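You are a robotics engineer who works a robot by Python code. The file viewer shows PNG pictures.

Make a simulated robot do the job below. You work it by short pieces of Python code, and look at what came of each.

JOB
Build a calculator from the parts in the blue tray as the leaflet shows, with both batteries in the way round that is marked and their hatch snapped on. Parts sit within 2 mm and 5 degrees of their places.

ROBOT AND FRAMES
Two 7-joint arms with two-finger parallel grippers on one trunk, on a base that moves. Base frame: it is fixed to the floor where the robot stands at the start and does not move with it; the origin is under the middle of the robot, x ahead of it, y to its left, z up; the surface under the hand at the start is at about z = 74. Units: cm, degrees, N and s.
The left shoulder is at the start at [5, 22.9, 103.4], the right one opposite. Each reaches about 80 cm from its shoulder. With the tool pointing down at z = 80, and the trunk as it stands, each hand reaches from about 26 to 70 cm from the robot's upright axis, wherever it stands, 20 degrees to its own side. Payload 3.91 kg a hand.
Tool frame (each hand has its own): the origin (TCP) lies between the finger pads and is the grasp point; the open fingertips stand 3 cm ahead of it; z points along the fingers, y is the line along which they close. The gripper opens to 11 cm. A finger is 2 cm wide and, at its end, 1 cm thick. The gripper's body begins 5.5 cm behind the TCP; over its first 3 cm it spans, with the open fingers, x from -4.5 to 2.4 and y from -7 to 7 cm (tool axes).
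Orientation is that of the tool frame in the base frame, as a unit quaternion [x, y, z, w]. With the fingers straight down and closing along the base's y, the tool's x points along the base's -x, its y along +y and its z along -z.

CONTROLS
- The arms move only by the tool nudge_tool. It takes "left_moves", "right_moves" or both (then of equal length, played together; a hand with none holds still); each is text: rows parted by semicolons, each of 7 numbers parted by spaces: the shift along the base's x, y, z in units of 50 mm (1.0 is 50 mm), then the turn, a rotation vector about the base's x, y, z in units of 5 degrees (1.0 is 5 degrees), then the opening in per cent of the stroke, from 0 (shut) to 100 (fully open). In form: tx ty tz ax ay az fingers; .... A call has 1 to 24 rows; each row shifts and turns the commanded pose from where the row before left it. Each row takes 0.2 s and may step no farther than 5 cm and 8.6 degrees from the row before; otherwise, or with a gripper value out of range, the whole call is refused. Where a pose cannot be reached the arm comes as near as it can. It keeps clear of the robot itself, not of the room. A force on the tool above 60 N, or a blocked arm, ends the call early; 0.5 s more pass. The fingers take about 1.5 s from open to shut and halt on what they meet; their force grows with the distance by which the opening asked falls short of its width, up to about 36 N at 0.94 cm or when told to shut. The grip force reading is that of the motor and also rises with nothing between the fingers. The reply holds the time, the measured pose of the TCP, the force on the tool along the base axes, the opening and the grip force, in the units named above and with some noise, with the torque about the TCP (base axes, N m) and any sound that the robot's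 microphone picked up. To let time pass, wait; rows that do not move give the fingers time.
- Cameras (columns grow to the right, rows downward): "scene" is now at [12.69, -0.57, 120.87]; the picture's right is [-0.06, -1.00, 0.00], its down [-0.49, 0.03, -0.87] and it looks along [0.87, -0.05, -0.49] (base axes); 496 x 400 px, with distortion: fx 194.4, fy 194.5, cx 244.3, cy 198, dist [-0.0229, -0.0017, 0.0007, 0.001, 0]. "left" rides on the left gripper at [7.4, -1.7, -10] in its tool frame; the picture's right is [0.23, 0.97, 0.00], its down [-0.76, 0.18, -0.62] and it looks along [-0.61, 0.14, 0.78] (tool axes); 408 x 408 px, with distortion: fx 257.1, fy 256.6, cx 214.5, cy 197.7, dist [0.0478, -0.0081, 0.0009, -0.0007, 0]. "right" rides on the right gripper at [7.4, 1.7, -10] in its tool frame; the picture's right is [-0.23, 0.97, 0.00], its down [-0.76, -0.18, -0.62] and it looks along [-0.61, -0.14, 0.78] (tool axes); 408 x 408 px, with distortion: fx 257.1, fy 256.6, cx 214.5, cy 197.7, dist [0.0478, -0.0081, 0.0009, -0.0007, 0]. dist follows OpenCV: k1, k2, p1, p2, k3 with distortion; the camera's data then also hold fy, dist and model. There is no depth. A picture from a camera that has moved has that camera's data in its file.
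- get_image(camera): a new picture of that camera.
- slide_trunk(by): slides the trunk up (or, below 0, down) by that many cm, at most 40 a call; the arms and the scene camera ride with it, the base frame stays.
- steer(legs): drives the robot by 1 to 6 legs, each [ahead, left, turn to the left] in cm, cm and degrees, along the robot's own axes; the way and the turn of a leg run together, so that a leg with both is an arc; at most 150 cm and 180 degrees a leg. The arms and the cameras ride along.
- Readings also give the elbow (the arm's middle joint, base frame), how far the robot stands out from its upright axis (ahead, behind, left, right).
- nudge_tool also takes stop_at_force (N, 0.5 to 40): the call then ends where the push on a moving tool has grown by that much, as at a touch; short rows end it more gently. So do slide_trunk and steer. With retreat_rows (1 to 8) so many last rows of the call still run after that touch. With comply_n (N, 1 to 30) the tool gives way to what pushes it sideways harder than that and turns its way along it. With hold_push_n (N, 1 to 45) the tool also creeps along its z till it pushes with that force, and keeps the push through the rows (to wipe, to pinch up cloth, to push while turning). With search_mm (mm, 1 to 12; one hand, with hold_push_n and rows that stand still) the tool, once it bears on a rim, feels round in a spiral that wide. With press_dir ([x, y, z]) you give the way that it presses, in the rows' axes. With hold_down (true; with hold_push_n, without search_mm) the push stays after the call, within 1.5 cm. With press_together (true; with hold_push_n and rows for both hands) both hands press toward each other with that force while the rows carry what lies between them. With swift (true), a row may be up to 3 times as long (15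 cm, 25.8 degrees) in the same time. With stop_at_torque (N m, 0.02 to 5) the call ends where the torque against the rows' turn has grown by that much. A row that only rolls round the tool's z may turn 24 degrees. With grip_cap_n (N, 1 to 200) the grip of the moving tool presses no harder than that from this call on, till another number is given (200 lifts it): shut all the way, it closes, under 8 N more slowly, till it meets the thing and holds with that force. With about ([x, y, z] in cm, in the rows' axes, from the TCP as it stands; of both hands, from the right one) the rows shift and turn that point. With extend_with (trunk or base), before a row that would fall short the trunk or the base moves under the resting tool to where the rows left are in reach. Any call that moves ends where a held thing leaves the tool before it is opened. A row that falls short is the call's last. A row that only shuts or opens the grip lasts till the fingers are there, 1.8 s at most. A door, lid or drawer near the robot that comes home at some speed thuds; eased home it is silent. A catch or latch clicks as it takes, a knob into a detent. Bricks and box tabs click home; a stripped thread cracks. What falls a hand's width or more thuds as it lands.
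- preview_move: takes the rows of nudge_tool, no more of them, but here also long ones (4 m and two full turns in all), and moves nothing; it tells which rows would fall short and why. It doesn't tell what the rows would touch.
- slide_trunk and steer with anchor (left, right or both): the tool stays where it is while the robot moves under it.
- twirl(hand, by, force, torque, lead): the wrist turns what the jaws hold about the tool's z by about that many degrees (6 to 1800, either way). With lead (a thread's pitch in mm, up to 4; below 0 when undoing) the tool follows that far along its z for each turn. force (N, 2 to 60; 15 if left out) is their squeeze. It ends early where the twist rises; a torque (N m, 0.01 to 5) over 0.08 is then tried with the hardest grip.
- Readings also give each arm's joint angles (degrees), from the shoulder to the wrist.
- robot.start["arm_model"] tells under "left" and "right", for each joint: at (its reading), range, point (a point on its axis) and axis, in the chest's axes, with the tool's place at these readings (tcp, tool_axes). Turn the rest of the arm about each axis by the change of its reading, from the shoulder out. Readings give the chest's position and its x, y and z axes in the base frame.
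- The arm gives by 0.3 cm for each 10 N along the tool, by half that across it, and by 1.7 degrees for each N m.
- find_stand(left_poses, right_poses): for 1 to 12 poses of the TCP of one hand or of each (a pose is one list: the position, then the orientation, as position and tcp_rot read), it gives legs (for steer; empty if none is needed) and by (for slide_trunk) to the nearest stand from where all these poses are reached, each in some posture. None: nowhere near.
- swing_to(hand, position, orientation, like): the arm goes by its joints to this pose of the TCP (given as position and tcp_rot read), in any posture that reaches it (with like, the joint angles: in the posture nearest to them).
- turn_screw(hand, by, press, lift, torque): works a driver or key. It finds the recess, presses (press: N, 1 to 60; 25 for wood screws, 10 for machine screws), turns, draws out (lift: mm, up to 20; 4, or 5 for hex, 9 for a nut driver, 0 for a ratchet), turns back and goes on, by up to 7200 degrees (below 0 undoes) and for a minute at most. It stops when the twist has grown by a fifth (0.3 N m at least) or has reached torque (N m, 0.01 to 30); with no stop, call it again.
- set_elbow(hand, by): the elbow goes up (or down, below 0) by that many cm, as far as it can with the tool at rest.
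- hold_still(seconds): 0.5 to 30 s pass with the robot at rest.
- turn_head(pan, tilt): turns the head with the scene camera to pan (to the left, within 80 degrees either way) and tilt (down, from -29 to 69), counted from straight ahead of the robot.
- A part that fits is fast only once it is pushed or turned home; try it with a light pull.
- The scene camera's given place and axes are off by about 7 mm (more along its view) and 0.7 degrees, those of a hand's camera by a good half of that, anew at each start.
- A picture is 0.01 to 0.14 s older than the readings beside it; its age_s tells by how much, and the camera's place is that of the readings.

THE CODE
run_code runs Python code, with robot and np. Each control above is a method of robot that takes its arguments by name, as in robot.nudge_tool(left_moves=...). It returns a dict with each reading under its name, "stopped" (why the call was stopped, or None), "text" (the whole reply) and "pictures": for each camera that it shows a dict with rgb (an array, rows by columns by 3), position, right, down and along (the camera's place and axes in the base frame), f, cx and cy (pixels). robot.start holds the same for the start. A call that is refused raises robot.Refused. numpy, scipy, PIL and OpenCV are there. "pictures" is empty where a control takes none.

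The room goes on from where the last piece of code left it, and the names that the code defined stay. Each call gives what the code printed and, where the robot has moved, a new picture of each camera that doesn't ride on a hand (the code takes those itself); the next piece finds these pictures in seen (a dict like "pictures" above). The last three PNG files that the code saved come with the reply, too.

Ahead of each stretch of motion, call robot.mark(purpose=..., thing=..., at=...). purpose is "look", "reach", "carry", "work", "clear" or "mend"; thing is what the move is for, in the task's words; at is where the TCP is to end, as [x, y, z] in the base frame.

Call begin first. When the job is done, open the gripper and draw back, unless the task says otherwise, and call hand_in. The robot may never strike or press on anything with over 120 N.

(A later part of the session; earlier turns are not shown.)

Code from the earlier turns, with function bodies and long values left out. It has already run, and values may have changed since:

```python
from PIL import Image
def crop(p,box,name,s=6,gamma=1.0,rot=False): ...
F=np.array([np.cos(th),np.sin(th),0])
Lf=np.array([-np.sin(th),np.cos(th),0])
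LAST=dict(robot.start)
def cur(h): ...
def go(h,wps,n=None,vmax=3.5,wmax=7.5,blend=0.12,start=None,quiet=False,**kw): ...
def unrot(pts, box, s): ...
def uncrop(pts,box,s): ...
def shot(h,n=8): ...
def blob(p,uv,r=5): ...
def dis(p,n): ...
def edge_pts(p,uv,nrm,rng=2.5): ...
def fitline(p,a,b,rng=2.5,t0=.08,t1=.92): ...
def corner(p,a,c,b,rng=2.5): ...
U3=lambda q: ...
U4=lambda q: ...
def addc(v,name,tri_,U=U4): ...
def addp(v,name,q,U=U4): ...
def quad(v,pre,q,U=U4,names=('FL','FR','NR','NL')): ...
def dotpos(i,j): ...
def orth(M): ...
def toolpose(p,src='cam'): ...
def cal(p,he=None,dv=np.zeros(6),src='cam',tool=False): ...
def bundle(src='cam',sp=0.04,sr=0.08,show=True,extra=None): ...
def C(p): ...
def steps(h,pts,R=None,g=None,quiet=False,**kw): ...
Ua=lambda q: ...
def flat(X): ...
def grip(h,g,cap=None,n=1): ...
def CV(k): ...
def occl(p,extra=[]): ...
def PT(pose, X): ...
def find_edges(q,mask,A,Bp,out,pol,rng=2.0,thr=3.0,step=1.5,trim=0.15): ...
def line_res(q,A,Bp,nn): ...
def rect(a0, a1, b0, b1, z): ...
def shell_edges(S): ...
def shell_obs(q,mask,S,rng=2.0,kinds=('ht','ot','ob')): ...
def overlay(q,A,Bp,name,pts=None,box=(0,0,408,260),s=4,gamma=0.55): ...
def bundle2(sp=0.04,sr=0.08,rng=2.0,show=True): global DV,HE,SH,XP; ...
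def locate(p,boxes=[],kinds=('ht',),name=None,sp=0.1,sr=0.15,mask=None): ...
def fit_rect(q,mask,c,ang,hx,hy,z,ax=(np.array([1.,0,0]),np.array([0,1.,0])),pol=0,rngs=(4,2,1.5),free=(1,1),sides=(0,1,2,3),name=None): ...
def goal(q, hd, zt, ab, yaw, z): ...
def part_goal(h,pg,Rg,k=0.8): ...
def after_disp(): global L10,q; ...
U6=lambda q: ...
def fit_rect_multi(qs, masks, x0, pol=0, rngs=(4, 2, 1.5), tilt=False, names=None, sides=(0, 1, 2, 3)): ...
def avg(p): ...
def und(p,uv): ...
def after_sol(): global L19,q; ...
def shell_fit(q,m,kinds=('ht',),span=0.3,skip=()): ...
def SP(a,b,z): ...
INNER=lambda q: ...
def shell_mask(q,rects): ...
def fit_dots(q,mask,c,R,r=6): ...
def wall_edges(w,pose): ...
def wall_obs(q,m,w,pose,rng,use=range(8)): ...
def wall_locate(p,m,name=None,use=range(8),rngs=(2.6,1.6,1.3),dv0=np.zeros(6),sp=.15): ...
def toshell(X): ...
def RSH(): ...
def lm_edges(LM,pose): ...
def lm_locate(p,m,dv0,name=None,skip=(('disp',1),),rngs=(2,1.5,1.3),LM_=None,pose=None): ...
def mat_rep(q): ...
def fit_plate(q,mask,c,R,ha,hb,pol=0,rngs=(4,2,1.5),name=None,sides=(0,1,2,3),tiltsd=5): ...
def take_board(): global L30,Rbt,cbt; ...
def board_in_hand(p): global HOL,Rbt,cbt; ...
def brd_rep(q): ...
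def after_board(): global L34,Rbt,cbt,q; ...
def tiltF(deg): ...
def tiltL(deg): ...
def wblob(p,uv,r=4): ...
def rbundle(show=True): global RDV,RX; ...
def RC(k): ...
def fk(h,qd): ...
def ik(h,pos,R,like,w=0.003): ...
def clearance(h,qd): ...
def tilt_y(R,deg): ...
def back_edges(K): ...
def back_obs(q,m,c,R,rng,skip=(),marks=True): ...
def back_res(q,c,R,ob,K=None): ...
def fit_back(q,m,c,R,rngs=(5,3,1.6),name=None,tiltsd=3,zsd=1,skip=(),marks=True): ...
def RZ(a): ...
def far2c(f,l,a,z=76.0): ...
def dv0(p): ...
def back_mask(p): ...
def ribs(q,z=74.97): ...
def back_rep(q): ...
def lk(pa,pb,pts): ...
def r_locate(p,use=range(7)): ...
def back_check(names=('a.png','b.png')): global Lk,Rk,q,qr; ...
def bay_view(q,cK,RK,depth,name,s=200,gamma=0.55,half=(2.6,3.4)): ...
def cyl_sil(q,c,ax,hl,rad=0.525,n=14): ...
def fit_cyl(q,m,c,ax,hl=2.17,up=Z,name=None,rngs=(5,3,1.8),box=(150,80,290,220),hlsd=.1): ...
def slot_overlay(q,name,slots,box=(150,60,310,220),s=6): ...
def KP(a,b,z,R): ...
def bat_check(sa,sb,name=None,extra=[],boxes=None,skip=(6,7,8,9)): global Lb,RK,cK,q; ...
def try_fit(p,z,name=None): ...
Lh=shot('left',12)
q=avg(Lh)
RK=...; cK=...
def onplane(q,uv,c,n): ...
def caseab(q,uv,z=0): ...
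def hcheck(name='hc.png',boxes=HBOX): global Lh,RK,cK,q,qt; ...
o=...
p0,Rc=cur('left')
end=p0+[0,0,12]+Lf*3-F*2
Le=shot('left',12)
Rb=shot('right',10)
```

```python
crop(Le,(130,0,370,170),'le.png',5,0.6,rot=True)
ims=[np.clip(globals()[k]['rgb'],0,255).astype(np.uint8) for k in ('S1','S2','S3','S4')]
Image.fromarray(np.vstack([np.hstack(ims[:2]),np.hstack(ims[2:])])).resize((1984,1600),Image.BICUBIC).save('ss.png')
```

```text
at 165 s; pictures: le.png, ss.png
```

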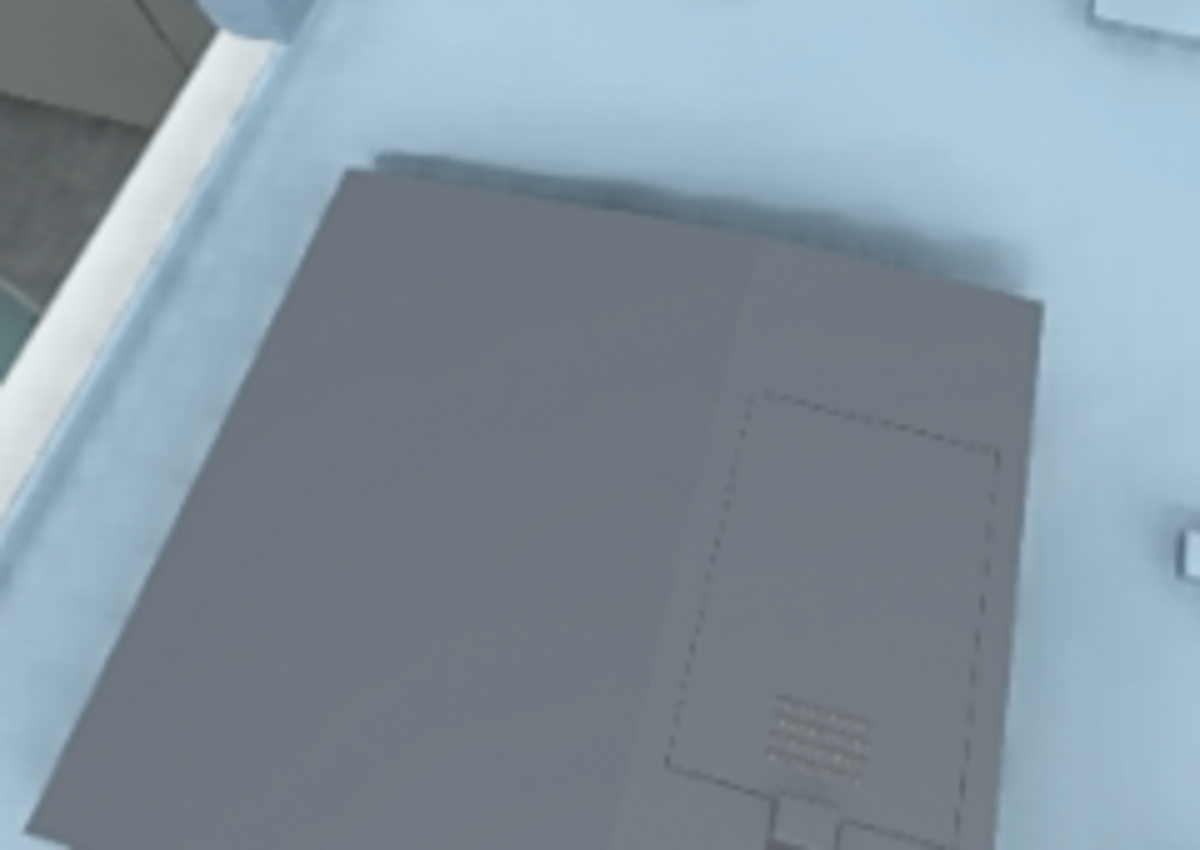

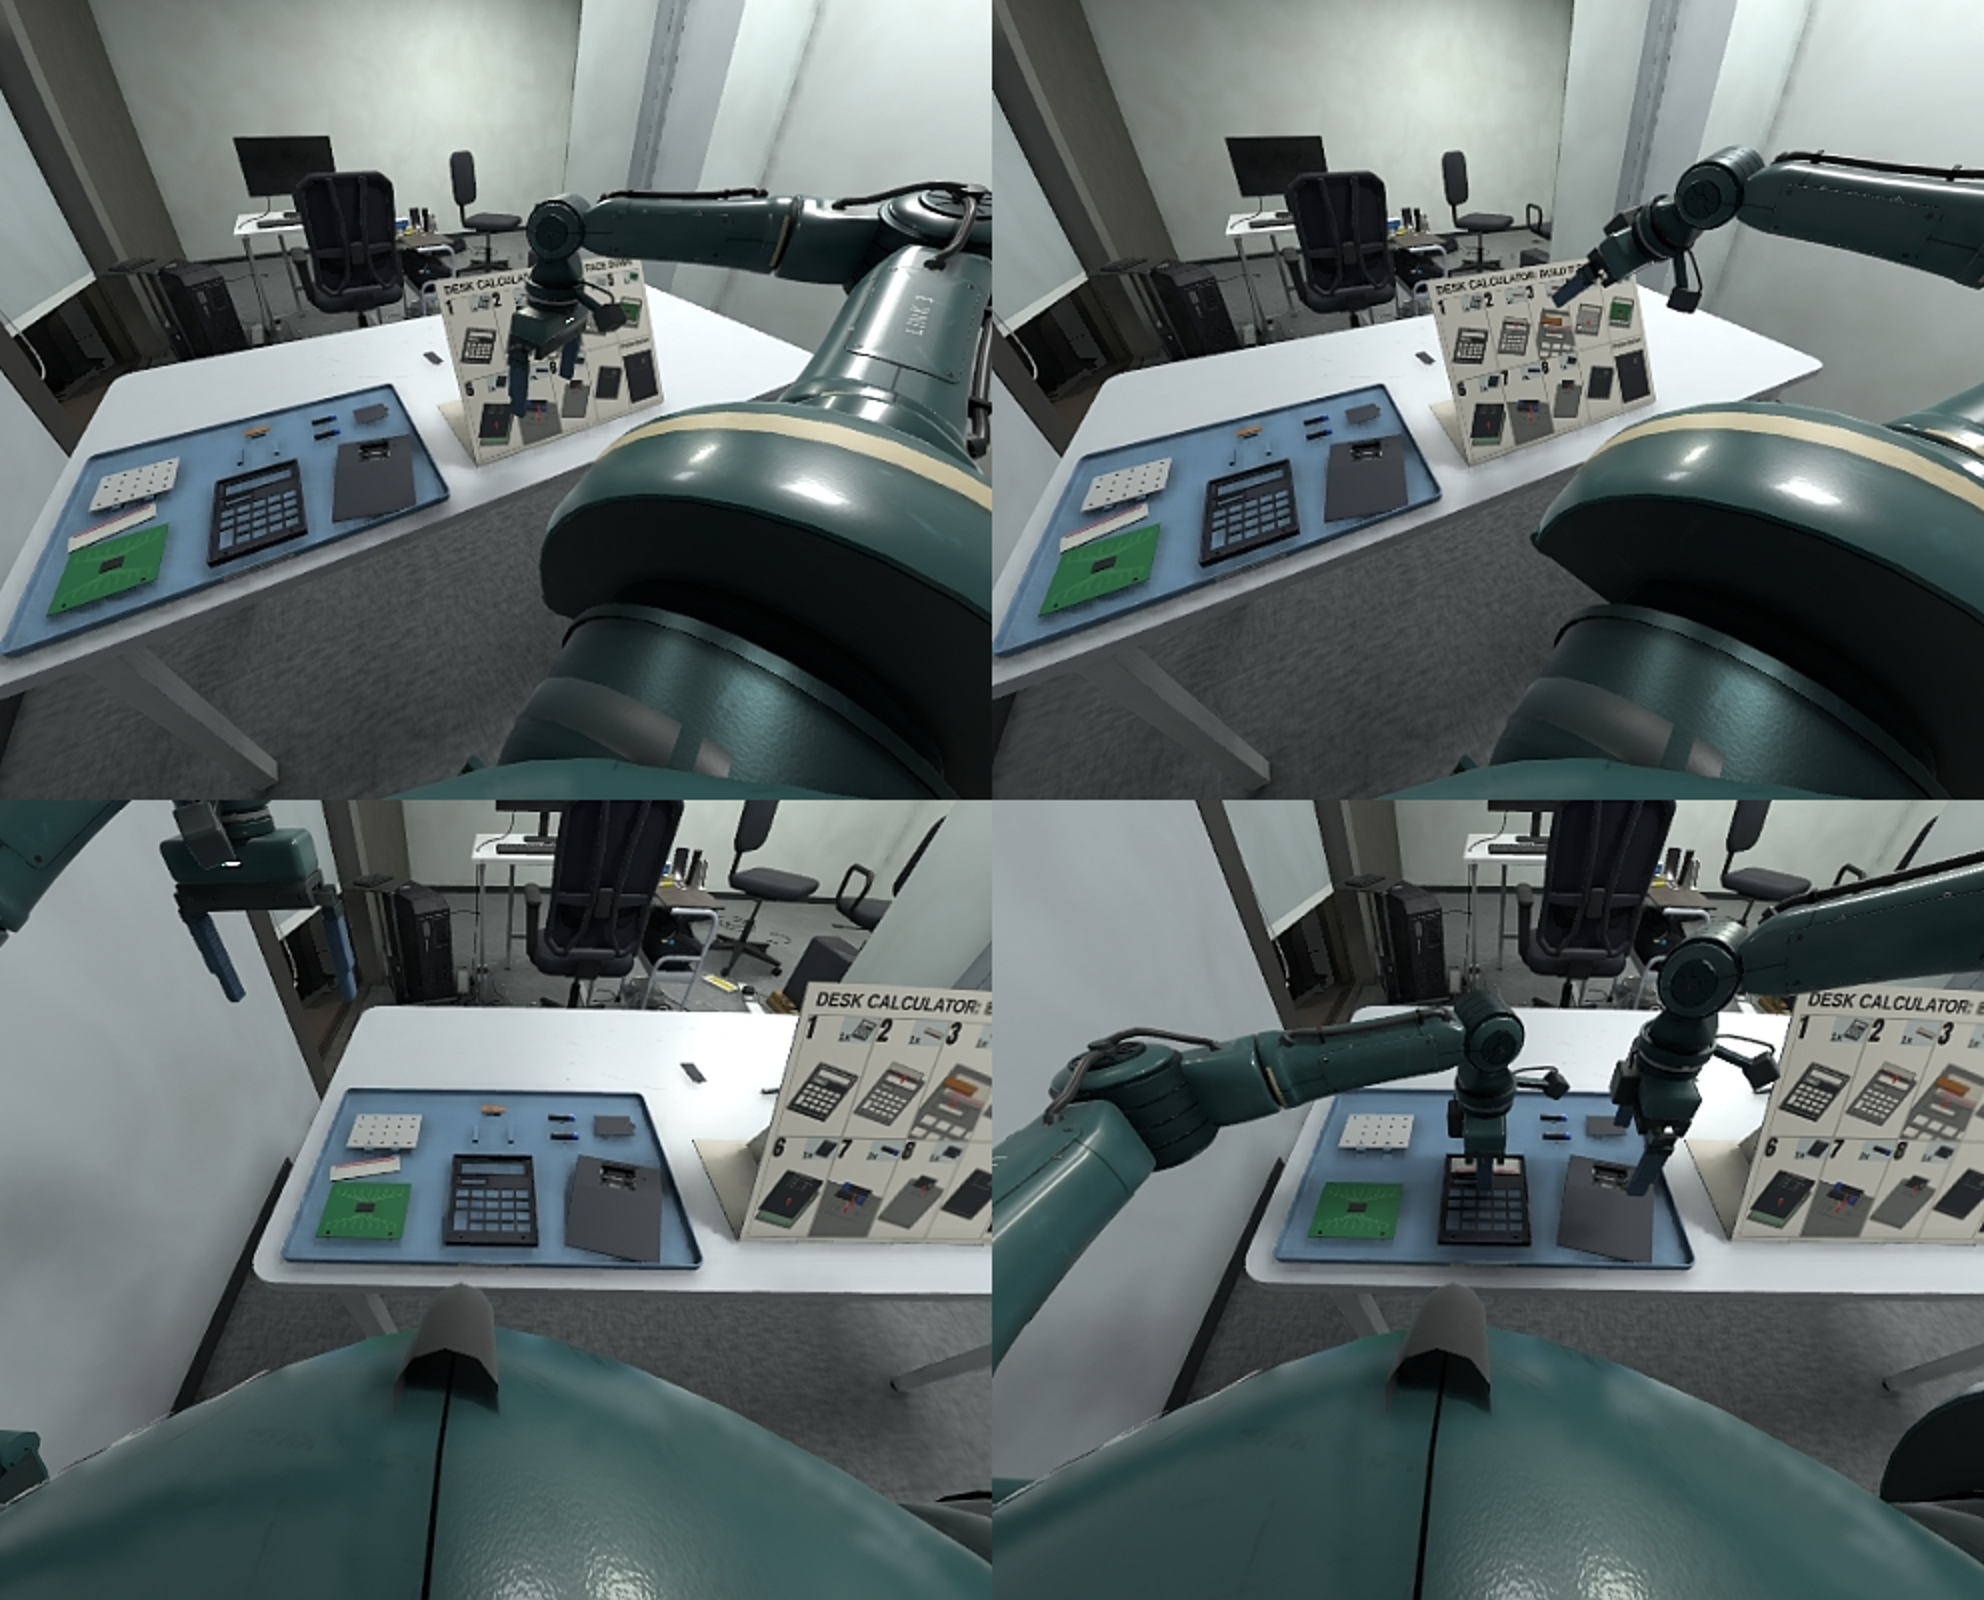

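Request:
hand_in()

```text
Handed in.
```

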